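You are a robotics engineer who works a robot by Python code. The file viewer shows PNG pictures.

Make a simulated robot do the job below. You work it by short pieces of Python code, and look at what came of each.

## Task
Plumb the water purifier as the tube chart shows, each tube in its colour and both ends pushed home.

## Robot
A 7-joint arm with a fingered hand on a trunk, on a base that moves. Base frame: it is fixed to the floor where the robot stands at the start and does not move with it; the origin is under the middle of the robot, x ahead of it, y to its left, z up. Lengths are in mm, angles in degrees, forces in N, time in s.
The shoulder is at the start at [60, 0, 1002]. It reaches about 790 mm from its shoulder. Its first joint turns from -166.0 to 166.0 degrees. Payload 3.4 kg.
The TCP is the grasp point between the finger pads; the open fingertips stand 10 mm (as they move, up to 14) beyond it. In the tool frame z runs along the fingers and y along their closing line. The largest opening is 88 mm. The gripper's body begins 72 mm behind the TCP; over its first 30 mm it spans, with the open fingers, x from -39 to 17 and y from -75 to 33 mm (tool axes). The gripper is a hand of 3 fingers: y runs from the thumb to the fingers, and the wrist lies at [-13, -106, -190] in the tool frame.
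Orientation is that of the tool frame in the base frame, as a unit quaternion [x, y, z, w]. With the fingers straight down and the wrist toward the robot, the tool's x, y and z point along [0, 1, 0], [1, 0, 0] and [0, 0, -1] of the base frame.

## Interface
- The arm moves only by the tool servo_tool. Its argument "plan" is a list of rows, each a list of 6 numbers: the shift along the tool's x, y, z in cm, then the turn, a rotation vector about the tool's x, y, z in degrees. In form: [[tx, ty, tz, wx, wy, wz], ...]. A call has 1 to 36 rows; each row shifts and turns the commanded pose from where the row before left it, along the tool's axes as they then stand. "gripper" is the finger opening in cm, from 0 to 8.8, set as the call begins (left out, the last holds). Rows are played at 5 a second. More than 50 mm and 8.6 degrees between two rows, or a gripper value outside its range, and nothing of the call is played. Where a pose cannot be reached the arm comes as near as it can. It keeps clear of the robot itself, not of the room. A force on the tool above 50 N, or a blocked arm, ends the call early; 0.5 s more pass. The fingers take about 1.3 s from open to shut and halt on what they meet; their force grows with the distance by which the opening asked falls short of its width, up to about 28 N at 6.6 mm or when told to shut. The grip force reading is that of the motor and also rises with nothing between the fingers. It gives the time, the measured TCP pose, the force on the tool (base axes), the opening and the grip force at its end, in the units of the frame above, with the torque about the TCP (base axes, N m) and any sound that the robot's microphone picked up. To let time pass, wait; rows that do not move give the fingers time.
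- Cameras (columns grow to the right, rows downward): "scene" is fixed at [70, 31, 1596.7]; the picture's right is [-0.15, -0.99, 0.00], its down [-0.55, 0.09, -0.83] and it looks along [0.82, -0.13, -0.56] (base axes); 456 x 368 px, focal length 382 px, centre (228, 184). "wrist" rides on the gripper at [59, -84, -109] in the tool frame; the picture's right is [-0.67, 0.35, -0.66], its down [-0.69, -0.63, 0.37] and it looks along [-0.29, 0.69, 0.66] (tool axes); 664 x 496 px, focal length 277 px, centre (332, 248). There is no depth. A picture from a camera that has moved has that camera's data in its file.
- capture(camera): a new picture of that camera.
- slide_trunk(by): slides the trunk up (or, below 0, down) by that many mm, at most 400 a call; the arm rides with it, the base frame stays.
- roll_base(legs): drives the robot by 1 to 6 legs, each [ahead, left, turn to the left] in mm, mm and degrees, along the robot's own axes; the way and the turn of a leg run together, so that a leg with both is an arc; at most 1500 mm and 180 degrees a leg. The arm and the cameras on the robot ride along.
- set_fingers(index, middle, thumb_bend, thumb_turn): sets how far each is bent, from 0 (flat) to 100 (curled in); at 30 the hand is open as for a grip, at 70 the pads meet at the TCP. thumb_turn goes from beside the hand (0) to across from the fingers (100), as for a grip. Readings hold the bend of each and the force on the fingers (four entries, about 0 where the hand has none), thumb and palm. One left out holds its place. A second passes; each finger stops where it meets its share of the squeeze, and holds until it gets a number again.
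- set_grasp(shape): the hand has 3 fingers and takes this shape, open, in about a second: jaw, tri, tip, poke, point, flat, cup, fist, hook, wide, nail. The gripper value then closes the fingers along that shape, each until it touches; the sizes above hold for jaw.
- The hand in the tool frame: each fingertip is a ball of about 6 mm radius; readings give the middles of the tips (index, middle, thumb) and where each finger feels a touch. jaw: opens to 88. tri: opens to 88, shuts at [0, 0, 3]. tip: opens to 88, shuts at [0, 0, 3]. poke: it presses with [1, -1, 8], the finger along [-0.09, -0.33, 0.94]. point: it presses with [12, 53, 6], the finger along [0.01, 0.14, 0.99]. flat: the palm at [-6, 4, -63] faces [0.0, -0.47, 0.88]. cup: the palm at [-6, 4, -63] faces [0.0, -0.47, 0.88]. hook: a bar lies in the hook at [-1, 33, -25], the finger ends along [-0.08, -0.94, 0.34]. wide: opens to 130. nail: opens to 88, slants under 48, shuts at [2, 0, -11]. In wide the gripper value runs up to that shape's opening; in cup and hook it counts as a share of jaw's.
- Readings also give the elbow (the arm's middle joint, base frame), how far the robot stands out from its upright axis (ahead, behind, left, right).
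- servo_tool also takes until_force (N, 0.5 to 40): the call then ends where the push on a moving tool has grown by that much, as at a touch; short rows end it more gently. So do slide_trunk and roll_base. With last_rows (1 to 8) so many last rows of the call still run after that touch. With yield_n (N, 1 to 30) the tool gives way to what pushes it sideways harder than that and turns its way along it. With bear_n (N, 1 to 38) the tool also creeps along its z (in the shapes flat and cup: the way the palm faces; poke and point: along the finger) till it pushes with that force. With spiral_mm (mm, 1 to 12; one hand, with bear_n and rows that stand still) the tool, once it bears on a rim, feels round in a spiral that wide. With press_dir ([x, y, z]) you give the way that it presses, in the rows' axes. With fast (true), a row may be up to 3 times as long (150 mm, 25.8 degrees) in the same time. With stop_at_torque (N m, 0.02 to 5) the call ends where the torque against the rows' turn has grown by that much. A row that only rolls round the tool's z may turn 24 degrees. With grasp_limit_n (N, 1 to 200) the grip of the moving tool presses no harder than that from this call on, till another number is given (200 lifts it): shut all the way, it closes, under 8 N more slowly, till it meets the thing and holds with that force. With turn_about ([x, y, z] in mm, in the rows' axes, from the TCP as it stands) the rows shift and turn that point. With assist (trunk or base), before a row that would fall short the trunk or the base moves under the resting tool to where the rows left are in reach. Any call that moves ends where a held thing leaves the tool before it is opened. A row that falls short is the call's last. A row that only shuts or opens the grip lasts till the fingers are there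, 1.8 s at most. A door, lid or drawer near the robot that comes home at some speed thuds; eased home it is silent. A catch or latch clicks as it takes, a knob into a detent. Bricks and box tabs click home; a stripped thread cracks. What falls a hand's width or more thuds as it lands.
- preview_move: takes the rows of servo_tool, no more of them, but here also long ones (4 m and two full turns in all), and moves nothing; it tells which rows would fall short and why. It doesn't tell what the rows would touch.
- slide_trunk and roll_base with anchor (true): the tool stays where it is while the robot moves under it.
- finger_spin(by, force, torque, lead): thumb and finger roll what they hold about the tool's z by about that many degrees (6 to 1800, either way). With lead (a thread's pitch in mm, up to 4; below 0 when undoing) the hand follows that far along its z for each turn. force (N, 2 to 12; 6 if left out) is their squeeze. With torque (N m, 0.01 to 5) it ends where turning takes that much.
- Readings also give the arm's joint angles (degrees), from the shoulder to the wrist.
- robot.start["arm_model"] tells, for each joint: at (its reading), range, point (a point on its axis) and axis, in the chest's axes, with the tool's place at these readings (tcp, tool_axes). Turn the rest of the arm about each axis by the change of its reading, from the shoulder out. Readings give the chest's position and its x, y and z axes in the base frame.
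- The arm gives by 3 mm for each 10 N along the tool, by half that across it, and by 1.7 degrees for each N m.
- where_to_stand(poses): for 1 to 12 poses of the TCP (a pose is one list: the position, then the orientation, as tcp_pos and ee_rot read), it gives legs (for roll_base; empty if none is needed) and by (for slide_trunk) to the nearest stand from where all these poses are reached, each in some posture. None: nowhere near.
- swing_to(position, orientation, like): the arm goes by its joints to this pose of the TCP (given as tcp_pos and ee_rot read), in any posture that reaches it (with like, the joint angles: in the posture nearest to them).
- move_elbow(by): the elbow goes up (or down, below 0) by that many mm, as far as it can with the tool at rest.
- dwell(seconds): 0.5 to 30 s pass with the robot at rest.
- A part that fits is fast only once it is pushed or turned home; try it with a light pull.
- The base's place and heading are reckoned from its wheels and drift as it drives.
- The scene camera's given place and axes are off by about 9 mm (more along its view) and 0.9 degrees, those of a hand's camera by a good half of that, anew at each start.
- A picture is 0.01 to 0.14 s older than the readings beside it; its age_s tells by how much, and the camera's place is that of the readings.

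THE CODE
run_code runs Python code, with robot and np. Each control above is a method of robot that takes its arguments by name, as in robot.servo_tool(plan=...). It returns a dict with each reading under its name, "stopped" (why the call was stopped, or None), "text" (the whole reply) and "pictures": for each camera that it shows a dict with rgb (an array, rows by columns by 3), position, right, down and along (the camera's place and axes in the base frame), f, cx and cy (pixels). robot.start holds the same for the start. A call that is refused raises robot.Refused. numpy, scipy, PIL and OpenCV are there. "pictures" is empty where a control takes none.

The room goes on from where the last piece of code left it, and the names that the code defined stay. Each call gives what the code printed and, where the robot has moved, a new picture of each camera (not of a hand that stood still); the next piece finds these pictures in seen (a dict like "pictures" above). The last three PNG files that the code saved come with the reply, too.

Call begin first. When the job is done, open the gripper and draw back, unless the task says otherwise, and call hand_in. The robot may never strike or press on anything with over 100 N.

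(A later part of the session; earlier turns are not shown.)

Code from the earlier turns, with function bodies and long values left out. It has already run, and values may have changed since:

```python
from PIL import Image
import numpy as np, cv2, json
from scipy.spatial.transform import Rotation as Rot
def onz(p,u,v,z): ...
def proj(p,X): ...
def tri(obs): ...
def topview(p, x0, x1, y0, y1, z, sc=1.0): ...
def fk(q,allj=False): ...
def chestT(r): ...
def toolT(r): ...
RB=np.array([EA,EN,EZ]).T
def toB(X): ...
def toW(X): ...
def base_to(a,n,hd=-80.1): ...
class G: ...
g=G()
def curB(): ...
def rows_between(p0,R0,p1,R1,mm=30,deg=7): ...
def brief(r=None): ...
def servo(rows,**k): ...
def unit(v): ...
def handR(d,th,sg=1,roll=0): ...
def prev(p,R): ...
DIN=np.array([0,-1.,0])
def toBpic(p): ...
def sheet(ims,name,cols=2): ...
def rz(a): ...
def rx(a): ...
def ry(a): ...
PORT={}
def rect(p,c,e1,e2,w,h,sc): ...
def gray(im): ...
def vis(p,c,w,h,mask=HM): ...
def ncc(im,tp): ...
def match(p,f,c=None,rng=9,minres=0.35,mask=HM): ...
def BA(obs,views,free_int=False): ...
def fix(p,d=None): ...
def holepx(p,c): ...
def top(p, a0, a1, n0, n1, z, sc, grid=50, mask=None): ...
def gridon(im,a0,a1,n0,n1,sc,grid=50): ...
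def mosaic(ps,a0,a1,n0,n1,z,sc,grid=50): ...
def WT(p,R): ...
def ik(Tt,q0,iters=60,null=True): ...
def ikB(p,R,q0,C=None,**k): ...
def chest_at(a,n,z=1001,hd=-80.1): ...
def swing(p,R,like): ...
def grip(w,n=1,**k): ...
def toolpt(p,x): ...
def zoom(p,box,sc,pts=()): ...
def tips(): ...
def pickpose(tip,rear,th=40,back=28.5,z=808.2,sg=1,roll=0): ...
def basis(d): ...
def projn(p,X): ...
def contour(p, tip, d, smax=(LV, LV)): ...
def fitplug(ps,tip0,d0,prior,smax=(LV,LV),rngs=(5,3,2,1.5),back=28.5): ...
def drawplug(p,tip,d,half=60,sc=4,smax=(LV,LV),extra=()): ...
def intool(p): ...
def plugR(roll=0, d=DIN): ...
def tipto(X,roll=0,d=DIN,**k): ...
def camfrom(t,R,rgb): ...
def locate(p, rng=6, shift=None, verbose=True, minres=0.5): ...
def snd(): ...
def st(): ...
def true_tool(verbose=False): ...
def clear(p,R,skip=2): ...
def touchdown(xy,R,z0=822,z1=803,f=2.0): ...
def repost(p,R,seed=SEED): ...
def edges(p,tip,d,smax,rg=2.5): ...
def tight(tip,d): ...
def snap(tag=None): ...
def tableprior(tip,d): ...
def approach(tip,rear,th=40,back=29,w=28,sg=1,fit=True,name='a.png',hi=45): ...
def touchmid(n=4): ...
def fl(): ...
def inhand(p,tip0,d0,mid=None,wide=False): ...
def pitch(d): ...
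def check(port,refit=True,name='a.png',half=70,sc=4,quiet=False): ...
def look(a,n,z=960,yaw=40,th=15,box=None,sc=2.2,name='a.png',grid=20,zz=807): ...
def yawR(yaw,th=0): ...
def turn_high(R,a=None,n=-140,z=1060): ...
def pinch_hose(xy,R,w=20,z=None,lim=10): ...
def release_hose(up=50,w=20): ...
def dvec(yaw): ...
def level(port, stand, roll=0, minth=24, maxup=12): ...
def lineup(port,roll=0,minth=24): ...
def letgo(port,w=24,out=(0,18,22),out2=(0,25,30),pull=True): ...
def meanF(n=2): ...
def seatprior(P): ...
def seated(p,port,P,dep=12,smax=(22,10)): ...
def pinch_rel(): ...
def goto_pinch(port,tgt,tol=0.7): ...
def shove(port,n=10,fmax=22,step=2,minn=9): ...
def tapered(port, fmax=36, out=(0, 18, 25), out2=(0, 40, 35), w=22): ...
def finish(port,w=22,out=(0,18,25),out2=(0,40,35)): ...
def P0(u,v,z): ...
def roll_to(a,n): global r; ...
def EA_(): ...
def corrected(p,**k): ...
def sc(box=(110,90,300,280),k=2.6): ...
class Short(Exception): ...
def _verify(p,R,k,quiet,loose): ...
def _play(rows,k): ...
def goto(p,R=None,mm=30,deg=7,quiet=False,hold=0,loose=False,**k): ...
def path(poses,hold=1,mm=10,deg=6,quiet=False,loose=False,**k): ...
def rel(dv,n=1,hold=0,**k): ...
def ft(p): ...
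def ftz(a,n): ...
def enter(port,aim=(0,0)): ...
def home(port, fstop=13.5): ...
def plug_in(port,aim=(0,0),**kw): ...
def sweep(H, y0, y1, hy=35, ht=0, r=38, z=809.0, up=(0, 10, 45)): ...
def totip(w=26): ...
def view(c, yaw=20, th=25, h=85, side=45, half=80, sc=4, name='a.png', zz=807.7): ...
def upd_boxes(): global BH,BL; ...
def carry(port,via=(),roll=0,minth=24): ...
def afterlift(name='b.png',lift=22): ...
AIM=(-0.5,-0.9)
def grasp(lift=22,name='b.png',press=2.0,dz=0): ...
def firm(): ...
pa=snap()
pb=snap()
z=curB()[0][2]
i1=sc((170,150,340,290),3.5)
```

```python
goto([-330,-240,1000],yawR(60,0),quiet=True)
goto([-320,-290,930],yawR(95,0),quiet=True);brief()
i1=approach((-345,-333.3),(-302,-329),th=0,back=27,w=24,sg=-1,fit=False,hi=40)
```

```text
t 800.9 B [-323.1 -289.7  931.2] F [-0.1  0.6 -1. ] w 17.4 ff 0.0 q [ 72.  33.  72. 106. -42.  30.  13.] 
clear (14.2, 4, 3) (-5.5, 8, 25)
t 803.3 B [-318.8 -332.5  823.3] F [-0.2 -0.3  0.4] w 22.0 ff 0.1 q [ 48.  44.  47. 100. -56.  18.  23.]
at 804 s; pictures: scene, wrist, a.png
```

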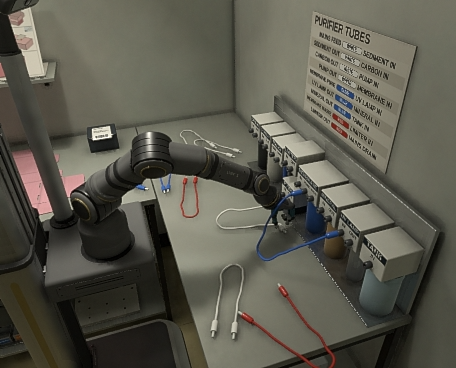

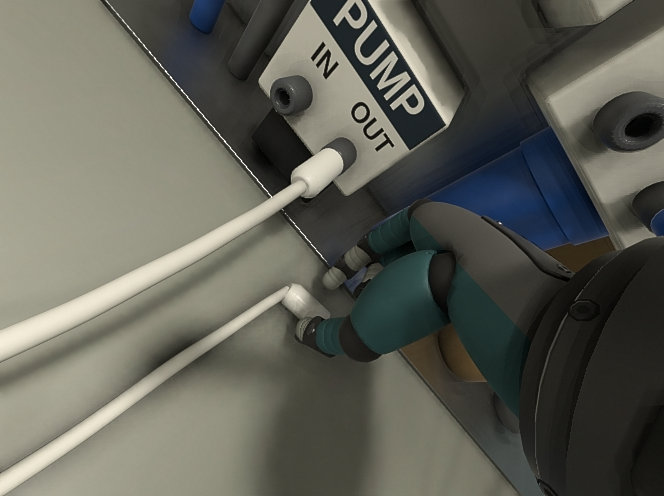

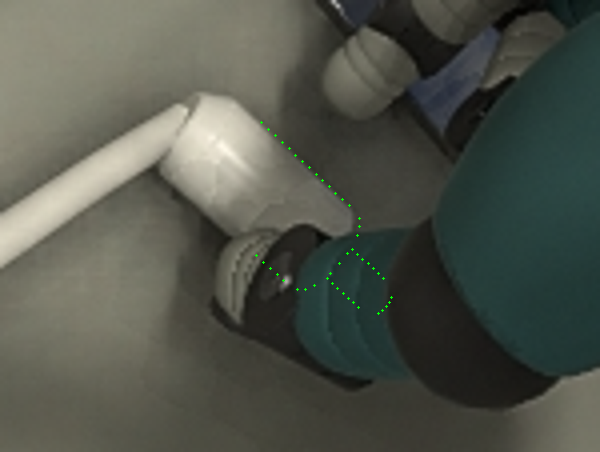

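```python
def grasp(lift=22,name='b.png',press=2.0,dz=0,rise=0):
    tp,d,th,back,sg=g.pl
    pp,Rp=pickpose(tp,tp-d,th,back,sg=sg)
    goto(pp+[0,0,5+dz],Rp,mm=4,quiet=True,hold=1)
    if dz>0: rel([0,0,-5],4,1)
    else:
        rel([0,0,-10],10,0,until_force=press);z=curB()[0][2]-pp[2]
        if z>2.4: print('stopped high by',z);return None
        if rise: rel([0,0,rise],1,1)
    grip(0,4,grasp_limit_n=13)
    t=g.r.get('touch');ok=t and t[0] and t[2] and 5<g.r['gripper_width']<17 and min(t[0][2],t[2][2])>-0.8
    print('closed',g.r['gripper_width'],g.r['finger_force'],t)
    if not ok:
        print('bad grasp');Image.fromarray(zoom(snap(),(240,220,400,360),4)).save(name);return None
    rel([0,0,7],1,3);firm()
    return afterlift(name,lift-7)
def safe(poses,m=4):
    p0,R0=curB()
    for p1,R1 in poses:
        for t in np.linspace(0.15,1,7):
            R=R0@Rot.from_rotvec(Rot.from_matrix(R0.T@R1).as_rotvec()*t).as_matrix();c=clear(p0+(np.array(p1)-p0)*t,R)
            if c[0]<m: raise Short('clearance %s at %s'%(c,p0+(np.array(p1)-p0)*t))
        p0,R0=np.array(p1,float),R1
    return poses
i2=grasp(lift=14,rise=1.8)
if i2 is not None:
    ps=safe([([-312,-300,835],yawR(95,0)),([-305,-275,915],yawR(100,0)),([-240,-275,935],yawR(125,0)),([-175,-275,900],yawR(160,0)),([-150,-275,835],yawR(190,0))])
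    path(ps,mm=10,deg=5,hold=2);print(g.r['gripper_width'],g.r.get('touch'))
```

```text
closed 9.5 13.2 [[1.8, 6.1, 2.9], None, [0.3, -8.6, 3.1]]
inhand [-26.4  -1.4   3.3] 180.0 c 0 w 9.5 ff 12.7 touch [ 1.1  6.2  2.7 -0.  -9.   3.9]
doubtful hold
at 814 s; pictures: scene, wrist, b.png
```

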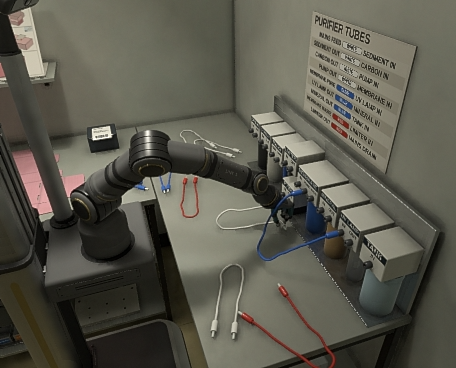

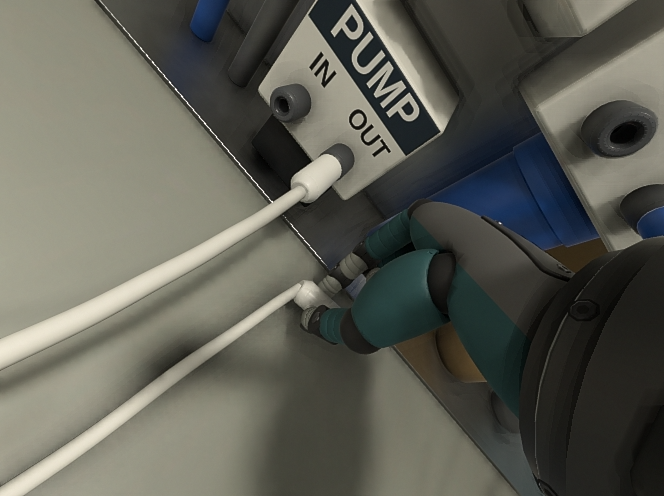

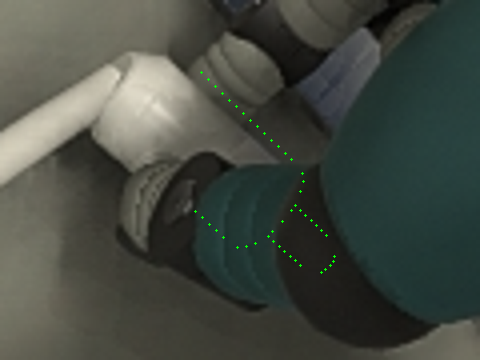

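```python
ps=safe([([-312,-300,835],yawR(95,0)),([-305,-275,915],yawR(100,0)),([-240,-275,935],yawR(125,0)),([-175,-275,900],yawR(160,0)),([-150,-280,835],yawR(195,0))])
path(ps,mm=10,deg=5,hold=2);print(g.r['gripper_width'],g.r.get('touch'))
Image.fromarray(sc((170,150,340,290),3.5)).save('b.png')
```

```text
t 822.4 B [-150.8 -280.1  835.5] F [ 0.4 -1.   0.2] w 8.9 ff 13.3 q [ 38.  80.  82.  71. -42.  76. -79.] 
8.9 [[0.5, 6.5, 3.5], None, [3.5, -7.6, 2.7]]
at 822 s; pictures: scene, wrist, b.png
```

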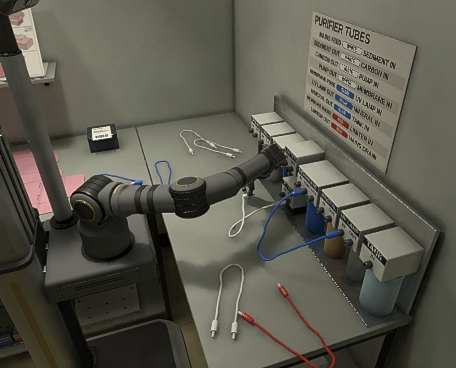

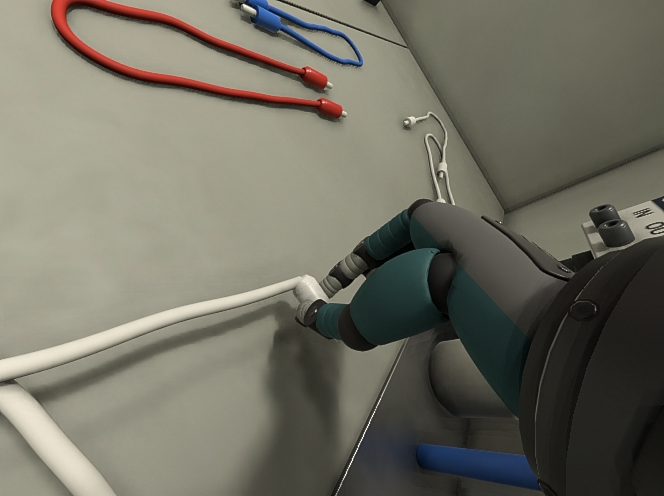

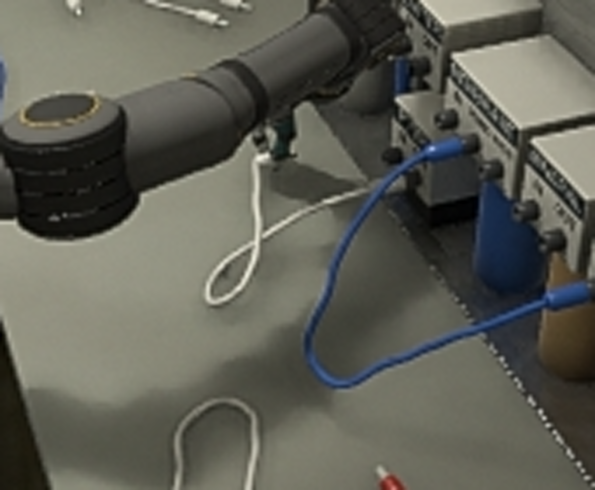

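```python
ps=safe([([-80,-275,835],yawR(195,0)),([-30,-285,840],yawR(195,0))])
path(ps,mm=6,deg=5,hold=4);print(g.r['gripper_width'],g.r.get('touch'))
Image.fromarray(sc((170,150,340,290),3.5)).save('b.png')
```

```text
t 827.5 B [ -29.4 -284.2  841.7] F [-0.9  1.7 -0.2] w 9.4 ff 12.8 q [ 20.  81.  81.  63. -43.  71. -70.] 
9.4 [[1.1, 7.6, 3.4], None, [0.2, -7.6, 3.7]]
at 828 s; pictures: scene, wrist, b.png
```

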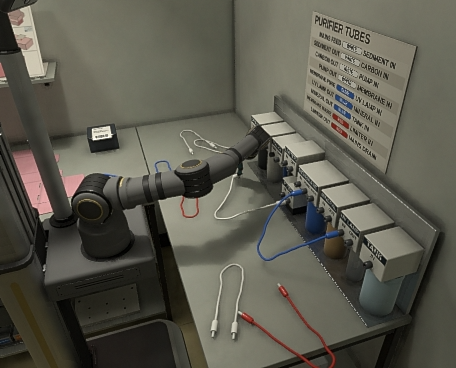

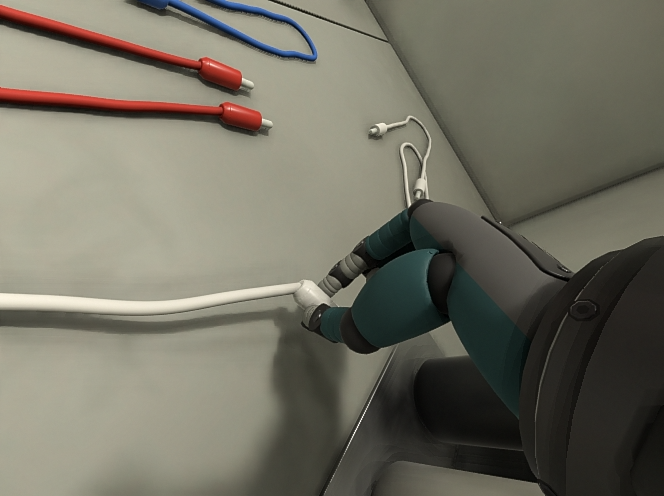

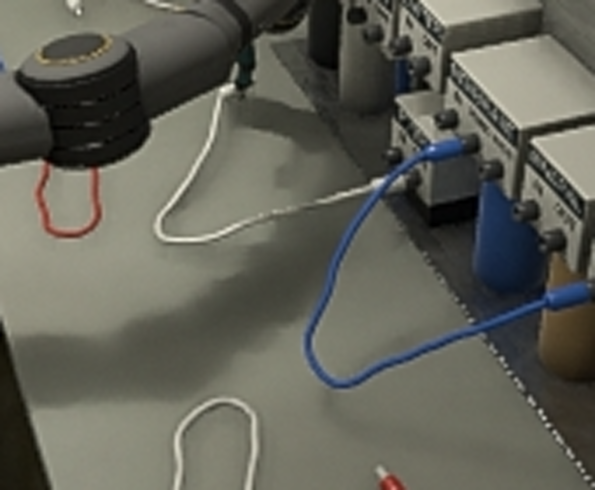

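```python
path(safe([([-110,-285,825],yawR(205,0))]),mm=8)
rel([0,0,-18],12,0,until_force=1.5);brief()
grip(24,2);rel([0,10,60],3)
goto([-130,-200,1040],yawR(150,0),quiet=True)
repost(np.array([-150,-170,1060.]),yawR(50,10),[0,0,0,100,-30,60,70])
view((-120,-295),yaw=25,th=25)
```

```text
Traceback (most recent call last):
  File "code103", line 2, in <module>
    path(safe([([-110,-285,825],yawR(205,0))]),mm=8)
         ~~~~^^^^^^^^^^^^^^^^^^^^^^^^^^^^^^^^^
  File "code100", line 23, in safe
    if c[0]<m: raise Short('clearance %s at %s'%(c,p0+(np.array(p1)-p0)*t))
               ^^^^^^^^^^^^^^^^^^^^^^^^^^^^^^^^^^^^^^^^^^^^^^^^^^^^^^^^^^^^
Short: clearance (1.6, 12, 0) at [ -75.7 -284.7  832.1]
at 828 s; pictures: none, as the robot has not moved
```

```python
path(safe([([-50,-272,835],yawR(195,0)),([-110,-268,825],yawR(198,0))]),mm=8)
rel([0,0,-18],12,0,until_force=1.5);brief()
grip(24,2);rel([0,15,60],3)
goto([-130,-200,1040],yawR(150,0),quiet=True)
repost(np.array([-150,-170,1060.]),yawR(50,10),[0,0,0,100,-30,60,70])
view((-120,-285),yaw=25,th=25)
```

```text
t 830.4 B [-110.2 -269.   823.9] F [-0.3  0.7  0.2] w 8.4 ff 13.0 q [ 34.  80.  80.  74. -42.  73. -77.] 
t 832.8 B [-109.8 -268.9  814.3] F [ 0.8 -0.3 -0.2] w 8.4 ff 12.9 q [ 34.  80.  80.  74. -42.  72. -78.] STOP:stopped in row 10: the force on the tool changed by as much as was asked; the commanded pose now lies on the row's line, as far along as the tool got
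t 832.8 B [-109.8 -268.9  814.3] F [ 0.8 -0.3 -0.2] w 8.4 ff 12.9 q [ 34.  80.  80.  74. -42.  72. -78.] STOP:stopped in row 10: the force on the tool changed by as much as was asked; the commanded pose now lies on the row's line, as far along as the tool got
to [ -9. -15.  17. 114. -30.  60.  80.] 0.0 path min [-150.  -199.8  934.6] max [-107.3 -164.3 1060. ]
t 840.5 B [-150.4 -170.2 1059.6] F [0.5 0.1 0.8] w 22.8 ff 0.2 q [ -7. -15.  19. 114. -29.  60.  80.]
at 843 s; pictures: scene, wrist, a.png
```

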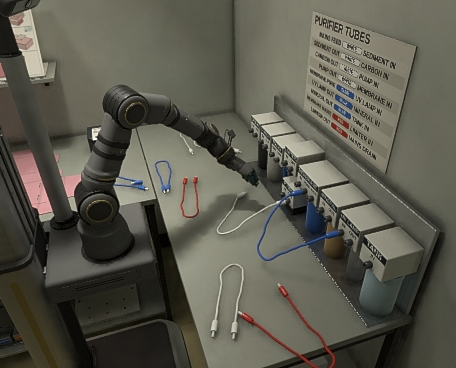

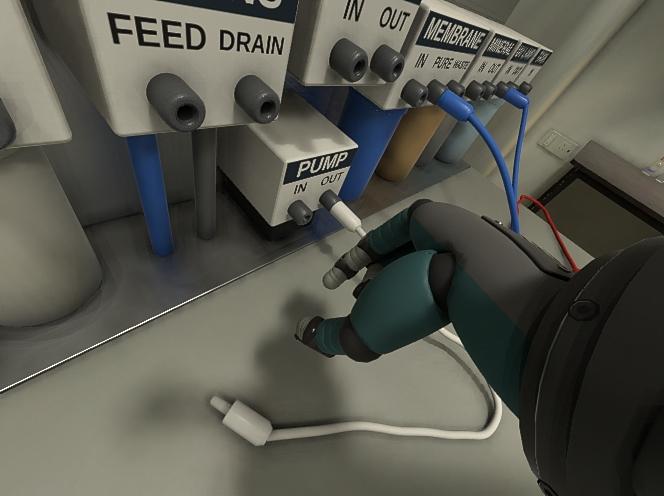

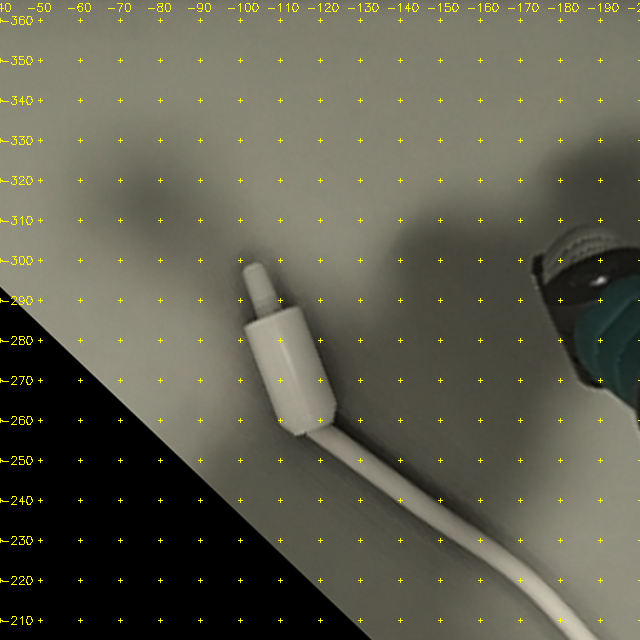

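```python
def approach(tip,rear,th=42,back=32,w=26,sg=1,fit=True,name=None,hi=35):
    pp,Rp=pickpose(tip,rear,th,back,sg=sg);c1,c2=clear(pp,Rp),clear(pp+[0,0,hi],Rp);print('clear',c1,c2)
    if min(c1[0],c2[0])<3: raise Short('too close')
    goto(pp+[0,0,hi],Rp,quiet=True,gripper=w/10)
    goto(pp+[0,0,11],Rp,hold=2,mm=15,quiet=True);brief()
    p=snap();d=unit([tip[0]-rear[0],tip[1]-rear[1],0]);tp=np.array([tip[0],tip[1],807.7]);d0=d;tp0=tp
    if fit:
        tp,d,c=fitplug([p],tp,d,tableprior,smax=(22,8),rngs=(7,4,2,1.5));print('fit',tp,d*57.3,round(c,1))
    g.pl=(tp,d,th,back,sg);im=drawplug(p,tp,d,half=75,sc=4,smax=(22,8))
    if fit and (c>9 or np.linalg.norm(tp-tp0)>7 or d@d0<np.cos(np.radians(7))):
        Image.fromarray(im).save('a.png');raise Short('fit differs')
    if name: Image.fromarray(im).save(name)
    return im
i1=approach((-102.5,-299),(-118,-258))
i2=grasp()
if i2 is not None: ims=carry('Mi',via=[(-170,-300,920)])
```

```text
clear (23.7, 6, 'table') (58.7, 6, 'table')
t 846.8 B [-115.1 -267.2  821.8] F [-0.4  0.1 -0.4] w 23.5 ff 0.0 q [-92.  59. -66. 120.  -3.   9. 137.] 
fit [-102.1 -297.5  807.8] [ 20.  -53.7   0.2] 3.1
closed 13.8 6.2 [[1.2, 7.4, 3.0], None, [-0.5, -7.5, 2.0]]
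limit lifted 12.2 11.7
inhand [24.  -0.9 24.4] 41.6 c 10.2 w 11.9 ff 13.0 touch [ 0.   8.4  2.6 -0.2 -7.   2. ]
t 863.1 B [-315.7 -309.2  960.5] F [-0.7  0.5 -0.3] w 11.9 ff 12.9 q [-72.  40. -80. 112.  -8.  25. 120.] 
off [ 2.4 22.9  0.1] dir [1.6 2.4] | hand [25.2 -2.  23.3] 39.0 c 8.7 | F [-0.1  0.1 -0.3] ff 12.3 w 11.2 
level: up 0.0 clear at home (1.3, 2, 25) ik 0.0 [-61.  45. -74. 100.   0.  32. 113.]
off [-0.3 13.8 -0.5] dir [-0.9  0.5] | hand [25.2 -1.5 23.3] 38.9 c 8.7 | F [-0.   0.1 -0.5] ff 12.8 w 11.2
at 866 s; pictures: scene, wrist, b.png, a.png
```

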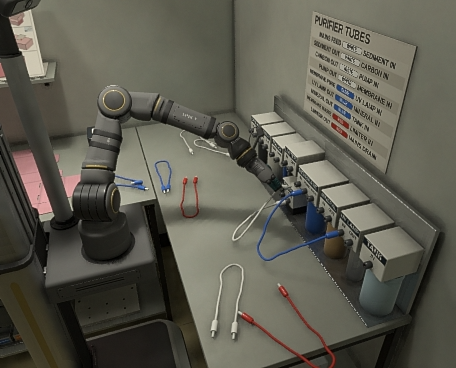

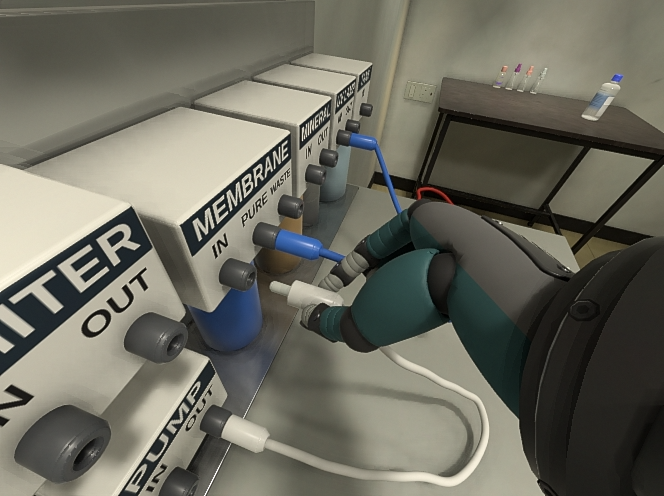

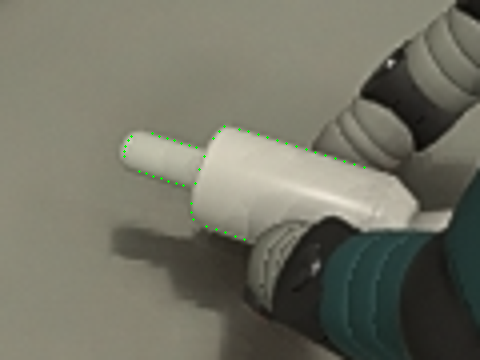

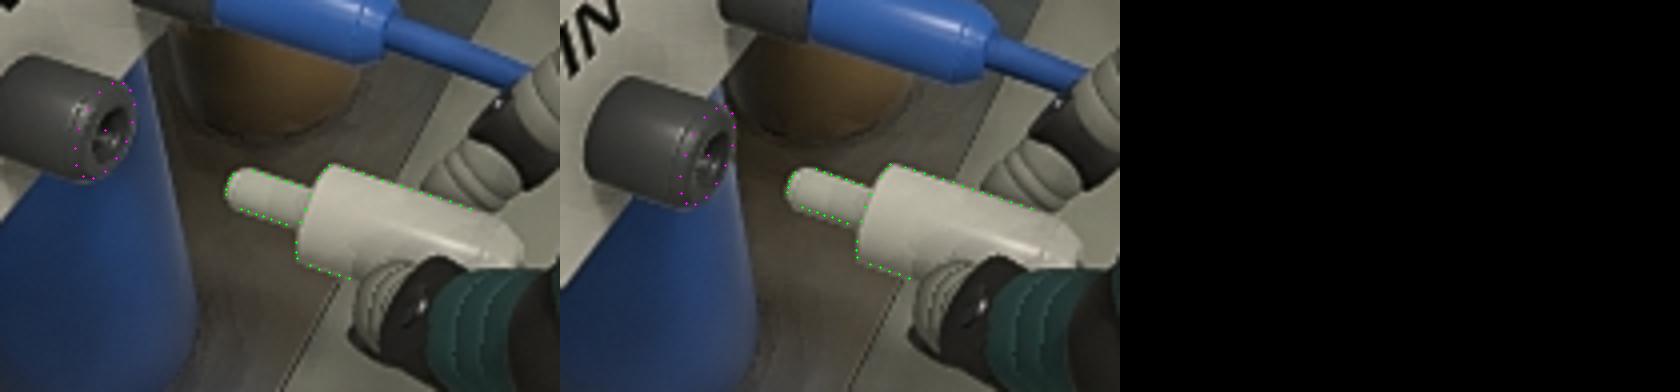

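```python
print(plug_in('Mi',AIM));upd_boxes()
```

```text
off [-0.5  5.5 -0.8] dir [-1.1  0.5] | hand [25.2 -1.3 23.3] 38.9 c 8.2 | F [ 0.3  0.2 -0.6] ff 12.6 w 11.2 
off [-0.7  2.8 -0.2] dir [-1.2  0.4] | hand [25.2 -1.3 23.4] 39.0 c 8.0 | F [-0.3 -0.4  0.4] ff 12.6 w 11.2 
off [-1.3 -1.  -2. ] dir [-3.8 -2.4] | hand [24.   0.1 24.5] 41.9 c 9.1 | F [ 0.6  1.1 -0.5] ff 12.6 w 11.1 
off [-0.7 -2.  -1. ] dir [-2.1 -1. ] | hand [24.6 -0.7 23.9] 40.5 c 7.7 | F [0.6 2.2 0.1] ff 28.4 w 10.6 
off [-2.9 -1.9 -4. ] dir [-5.9 -6.8] | hand [21.7  1.4 25.7] 46.3 c 13.1 | F [0.  2.4 0.1] ff 27.8 w 9.8 
off [-3.2 -2.  -4.6] dir [-6.2 -7.9] | hand [21.2  1.6 26. ] 47.5 c 12.4 | F [-0.6  4.6  1.1] ff 28.0 w 9.5 
on the rim?
False
at 870 s; pictures: scene, wrist, a.png
```

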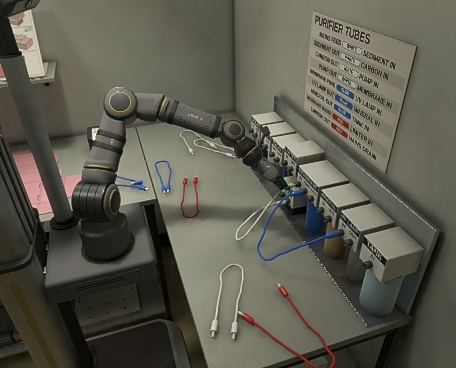

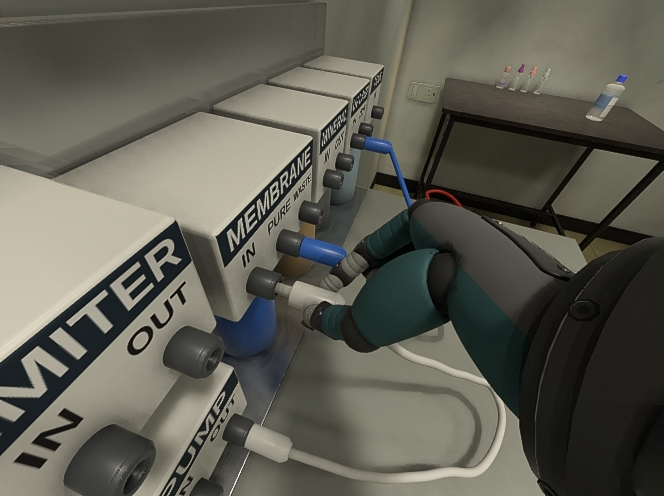

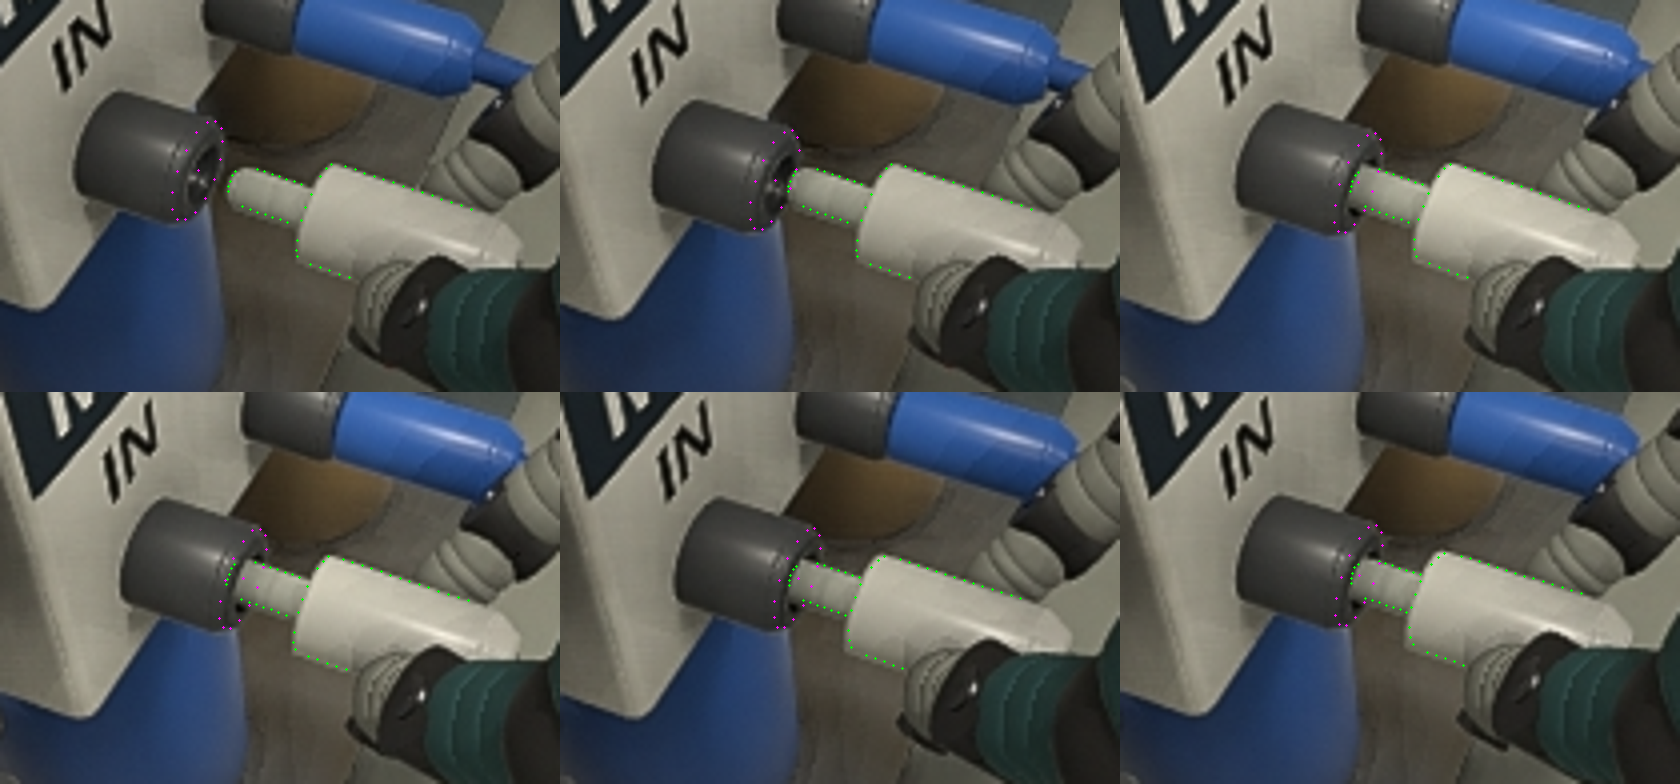

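```python
def depth(port,quiet=False):
    p=snap();f=locate(p,minres=0.35,verbose=False)
    if f: g.P=f(PORT[port])
    P=g.P;pr=lambda tip,d: np.concatenate([(tip-P)[[0,2]]/0.5,d[[0,2]]*57.3/4])
    best=None
    for dd_ in (g.dep,g.dep+2.5,g.dep-1.5,g.dep+5):
        tp,d,c=fitplug([p],P+[0,-dd_,0],DIN,pr,smax=(22,8),rngs=(3,2,1.5))
        e,gm=edges(p,tp,d,(22,8),rg=1.0);c+=np.sum(1-np.clip(gm/12,0,1))
        if best is None or c<best[2]: best=(tp,d,c)
    tp,d,c=best;g.dep=-(tp-P)[1];g.F=np.array(g.r.get('mean force',g.r['force']))@RB;g.c=c
    if not quiet: print('   depth',round(g.dep,1),'lat',(tp-P)[[0,2]],'dir',d[[0,2]]*57.3,'c',round(c,1),'F',g.F,'w',g.r['gripper_width'],g.r['finger_force'],snd() or '')
    g.im=drawplug(p,tp,d,half=70,sc=4,smax=(22,8));g.sd=d;return g.dep
def home(port,fstop=11.5):
    snapped=False;ims=[]
    for i in range(14):
        corr=np.zeros(3)
        if abs(g.F[0])>2: corr[0]=np.clip(g.F[0]*0.15,-0.5,0.5)
        rel(corr+[0,-1.8,0],1,2);hs=snd();depth(port);ims.append(g.im)
        if g.r['stopped'] or g.r['gripper_width']<4 or np.linalg.norm(g.F[[0,2]])>5.5: break
        if g.F[1]>7.5 and g.dep<2.6: print('stuck at the mouth');break
        if (snapped and g.F[1]>11) or g.F[1]>fstop: snapped|=any('snap' in x for x in hs);break
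        snapped|=any('snap' in x for x in hs)
    sheet(ims[-3:],'a.png',3);return snapped
def enter(port,aim=(0,0)):
    ims=[];A=np.array([aim[0],0,aim[1]])
    rel(A+[0,5,0]-g.off,3,1);ims.append(check(port,name=None))
    for i in range(3):
        e=A+[0,2.5,0]-g.off
        rel(e*[0.8,1,0.8],1,1);ims.append(check(port,name=None))
        if np.linalg.norm((g.off-A)[[0,2]])<1.0: break
    if g.c>15 or np.linalg.norm((g.off-A)[[0,2]])>1.8: print('not aligned');sheet(ims[-6:],'a.png',3);return False
    rel((A+[0,-1.0,0]-g.off)*[0.8,1,0.8],2,1);ims.append(check(port,name=None))
    ok=False
    for i in range(4):
        v=unit(g.P-g.last['position']);v=unit([v[0],0,v[2]]);side=abs(np.cross(v,[0,1,0])@g.off)
        if side>2.0 or g.r['gripper_width']<4 or g.F[1]>5: print('on the rim?');break
        if g.off[1]<-1.4: ok=True;break
        d=curB()[1]@g.dir;L=np.linalg.norm(g.tip-g.mid);corr=np.zeros(3)
        if g.off[1]<-0.7 and d[2]>0.07: corr[2]=min(1.5,d[2]*L*0.6)
        rel(corr+[0,-1.2,0],1,1);ims.append(check(port,name=None))
    g.dep=-g.off[1];sheet(ims[-6:],'b.png',3);return ok
def complete(port,**kw):
    ok=home(port)
    if not ok:
        if g.dep<4.3 or g.r['gripper_width']<4: print('not deep enough to let go');return False
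        rel([0,g.F[1]*0.5,0],3,1);grip(21,2)
        ok=tapered(port)
    if ok: finish(port,**kw);upd_boxes()
    return ok
def plug_in(port,aim=None,**kw):
    return enter(port,AIM if aim is None else aim) and complete(port,**kw)
g.dep=2.0
print(complete('Mi'))
```

```text
depth 5.6 lat [ 0.2 -0.1] dir [-0.2  1.2] c 8.4 F [ 0.3  3.8 -0. ] w 9.5 27.5 
   depth 6.6 lat [ 0.2 -0.1] dir [0.7 1. ] c 8.0 F [0.4 5.1 0.2] w 9.5 28.2 
   depth 6.7 lat [ 0.3 -0.1] dir [ 1.5 -0.6] c 8.9 F [0.8 6.7 0.1] w 9.4 28.3 
   depth 7.2 lat [ 0.3 -0.1] dir [ 1.7 -0. ] c 9.1 F [0.6 8.2 0.3] w 9.4 27.9 
   depth 8.1 lat [ 0.4 -0.2] dir [2.3 0.4] c 8.8 F [ 0.5 11.3  0.3] w 9.4 27.9 
   depth 8.7 lat [ 0.4 -0.2] dir [ 2. -1.] c 9.8 F [ 0.4 13.4  0.2] w 9.4 28.6 
pinch at [-0.3 42.7 -0.3]
seat [  0.2 -10.9   0. ] [ -1.9 -57.3   0. ] 10.7
[ 1.5  3.  -0.6] [[1.8, 5.8, 5.3], None, [2.2, -8.2, 5.1]]
[0.3 6.9 0.1] 4.2 [[2.6, 5.7, 3.4], None, [0.1, -7.5, 4.0]]
  pinch [-2.6 31.   0.4] F [ 0.2 10.9 -0.5] w 4.4 15.5 
  pinch [-2.9 30.5  0.2] F [-0.7 11.9  0.1] w 4.4 14.9 
  pinch [-2.5 29.4  0.7] F [-0.8 14.6  0.4] w 4.4 15.1 
  pinch [-2.8 28.5  0.9] F [-0.8 19.8  0.2] w 4.4 15.1 
  pinch [-2.  24.9  1.3] F [ 0.  19.4  0.7] w 4.5 14.0 
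  pinch [-2.2 23.8  1.7] F [ 0.9 19.   0.5] w 4.5 15.3 
  pinch [-2.3 22.8  1.9] F [ 1.6 20.1  1. ] w 4.5 14.9 
  pinch [-2.1 21.2  1.7] F [ 0.5 22.2  1.8] w 4.5 15.0 
False
at 895 s; pictures: scene, wrist, a.png
```

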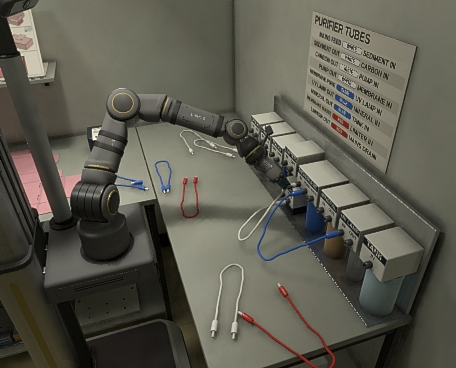

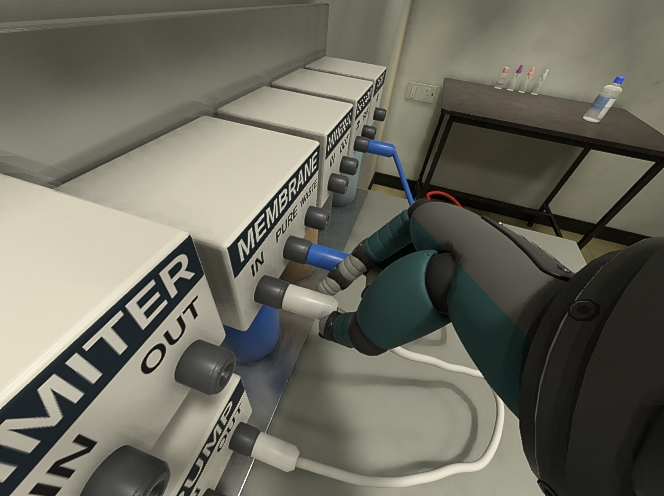

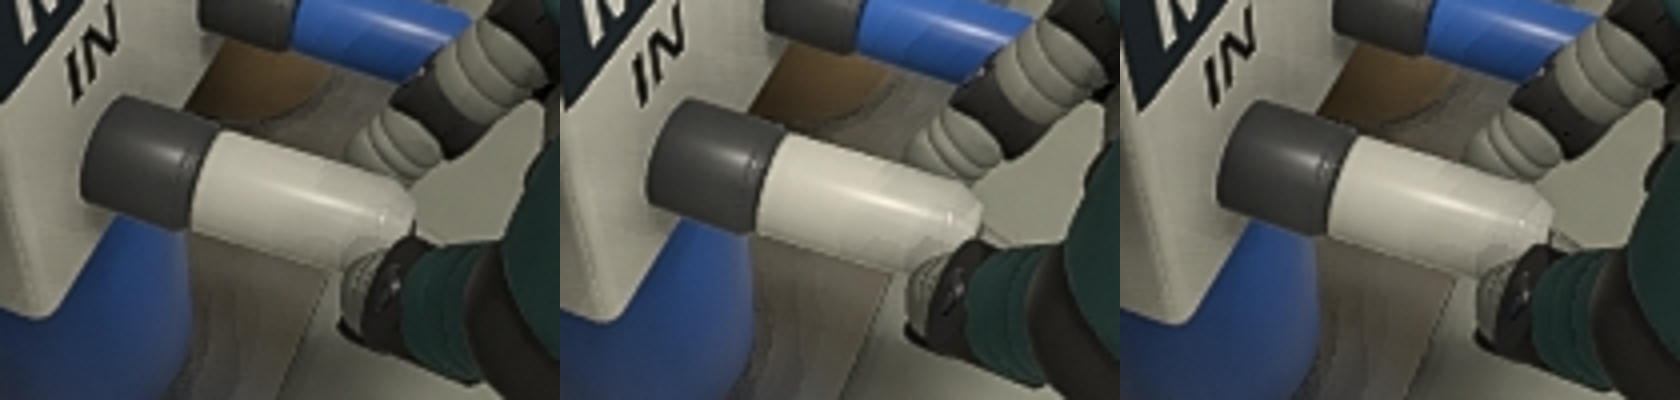

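```python
g.sounds=[]
def _log():
    for x in snd(): g.sounds.append((g.r['time'],x));print('   **',g.r['time'],x)
def servo(rows,**k):
    g.r=robot.servo_tool(plan=rows,**k);_log();return g.r
def meanF(n=2):
    g.r=robot.dwell(seconds=0.5);_log();g.F=np.array(g.r.get('mean force',g.r['force']))@RB;return g.F
def pulltest(port,f=5):
    p=goto_pinch(port,[0,18,-0.5]);grip(0,3,grasp_limit_n=14);g.dep=12;d0=depth(port)
    for i in range(7):
        rel([0,1.2,0],1,2);g.F=np.array(g.r['mean force'])@RB
        if g.F[1]<-f: break
    d1=depth(port);rel([0,g.F[1]*0.45,0],1,1);grip(21,2,grasp_limit_n=200);g.F=np.zeros(3);return d0,d1
rel([0,10,0],3,0);grip(21,2,grasp_limit_n=200)
print(pulltest('Mi',6))
finish('Mi',w=21);upd_boxes()
```

```text
pinch at [-0.1 17.7 -0.3]
   depth 12.6 lat [ 0.3 -0.1] dir [ 0.1 -0.4] c 10.9 F [-0.3  0.3  0. ] w 10.8 14.2 
   depth 12.5 lat [ 0.3 -0.1] dir [-0.9 -1.1] c 10.8 F [-0.4 -6.9 -0.2] w 10.4 13.7 
(np.float64(12.62302440572006), np.float64(12.504509235876014))
seat [  0.3 -12.5  -0.1] [ -0.7 -57.3  -0.8] 11.4
DONE ['Mp', 'Ui', 'Po', 'Mi']
at 912 s; pictures: scene, wrist, b.png
```

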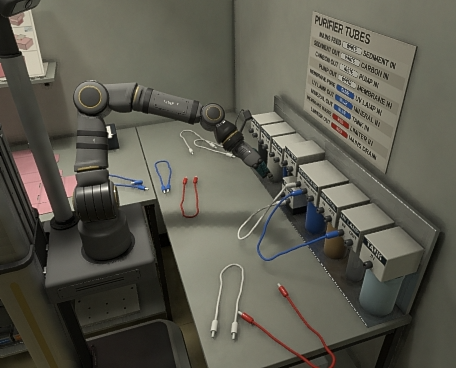

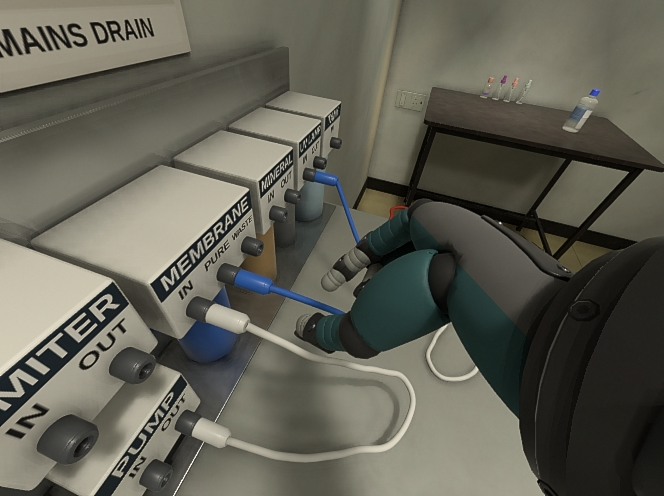

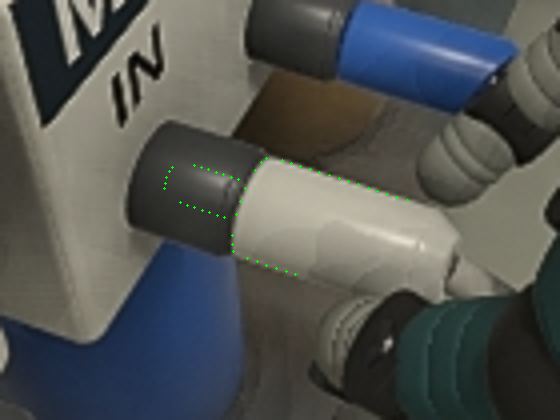

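```python
goto([-200,-220,1060],quiet=True)
repost(np.array([-100,-170,1070.]),yawR(60,10),[-20,0,0,100,-30,60,70])
goto([230,-170,950],yawR(92,20),hold=2);p=snap()
Image.fromarray(top(p,120,500,-400,-100,804,2.5,20)).save('a.png')
```

```text
to [-23. -12.  11. 110. -31.  60.  77.] 0.0 path min [-204.3 -225.6  920.3] max [-100. -170. 1070.]
not swung
t 917.6 B [ 229.9 -169.3  950.2] F [-0.1 -0.6  0.8] w 18.1 ff 0.0 q [-79.  37. -32.  77.  -4.  35.  66.]
at 918 s; pictures: scene, wrist, a.png
```

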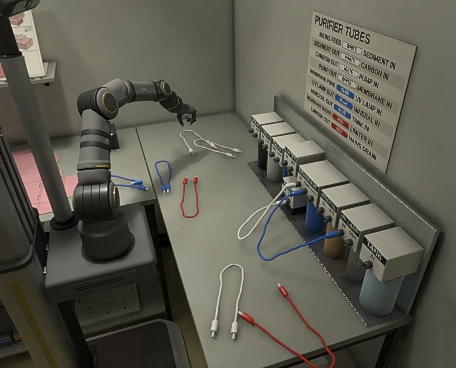

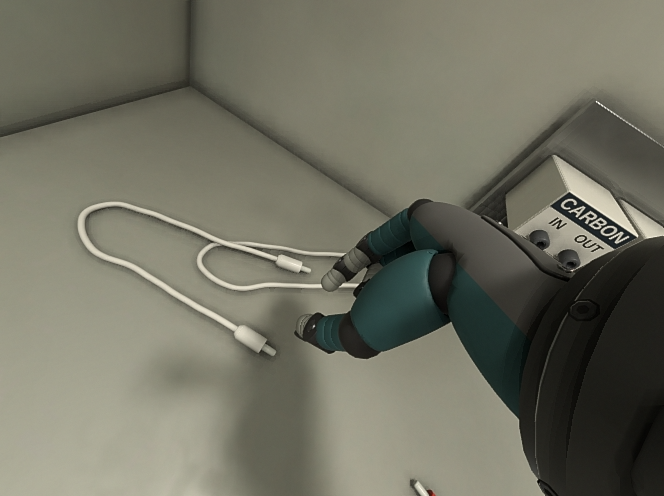

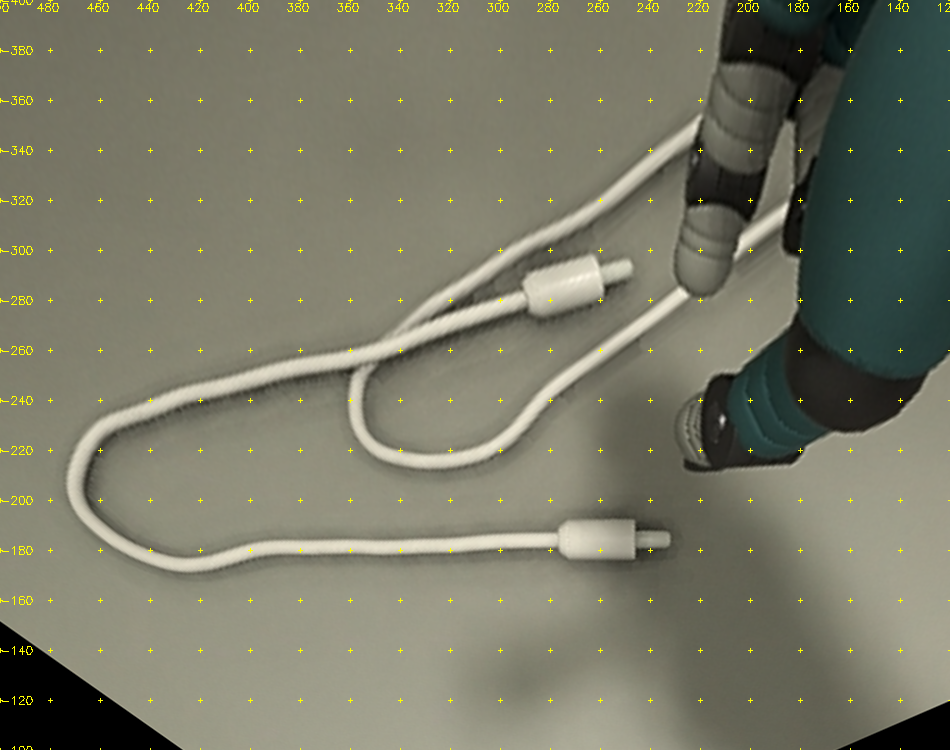

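```python
print(brief() if callable(brief) else None)
p=robot.capture(camera='scene')
from PIL import Image
im=p['pictures']['scene']['rgb']
Image.fromarray(im).resize((1368,1104),Image.LANCZOS).save('a.png')
```

```text
t 917.6 B [ 229.9 -169.3  950.2] F [-0.1 -0.6  0.8] w 18.1 ff 0.0 q [-79.  37. -32.  77.  -4.  35.  66.] 
None
at 918 s; pictures: a.png
```

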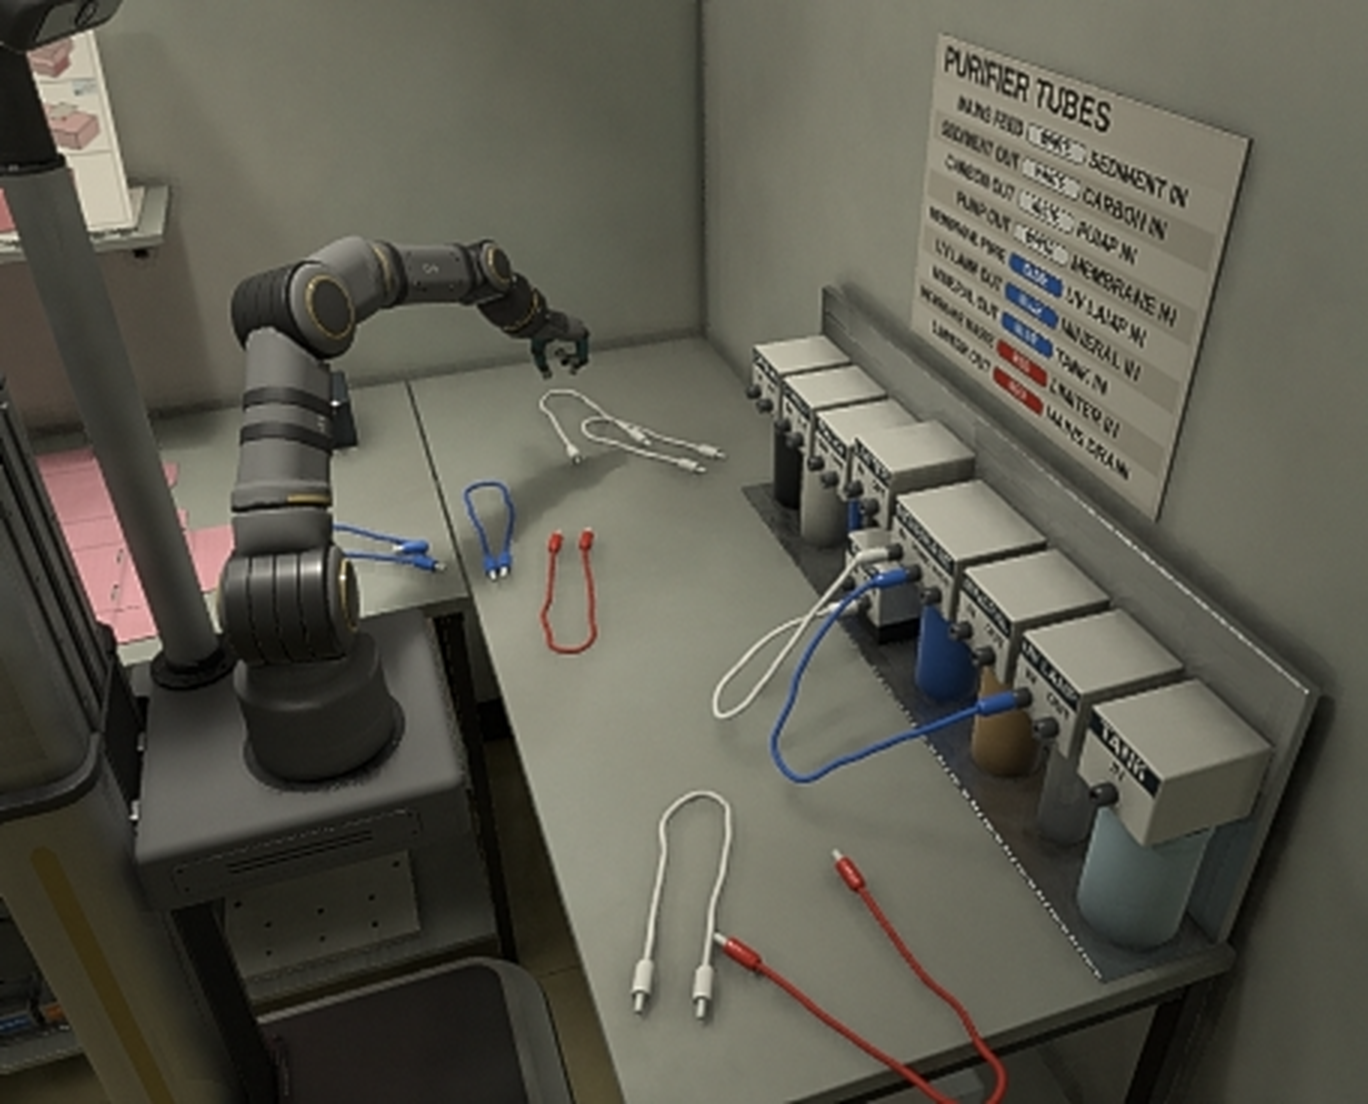

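```python
p=snap()
im=top(p,100,500,-400,-100,805,2.5,20)
Image.fromarray(im).save('a.png')
Image.fromarray(p['rgb']).save('b.png')
```

```text
at 918 s; pictures: a.png, b.png
```

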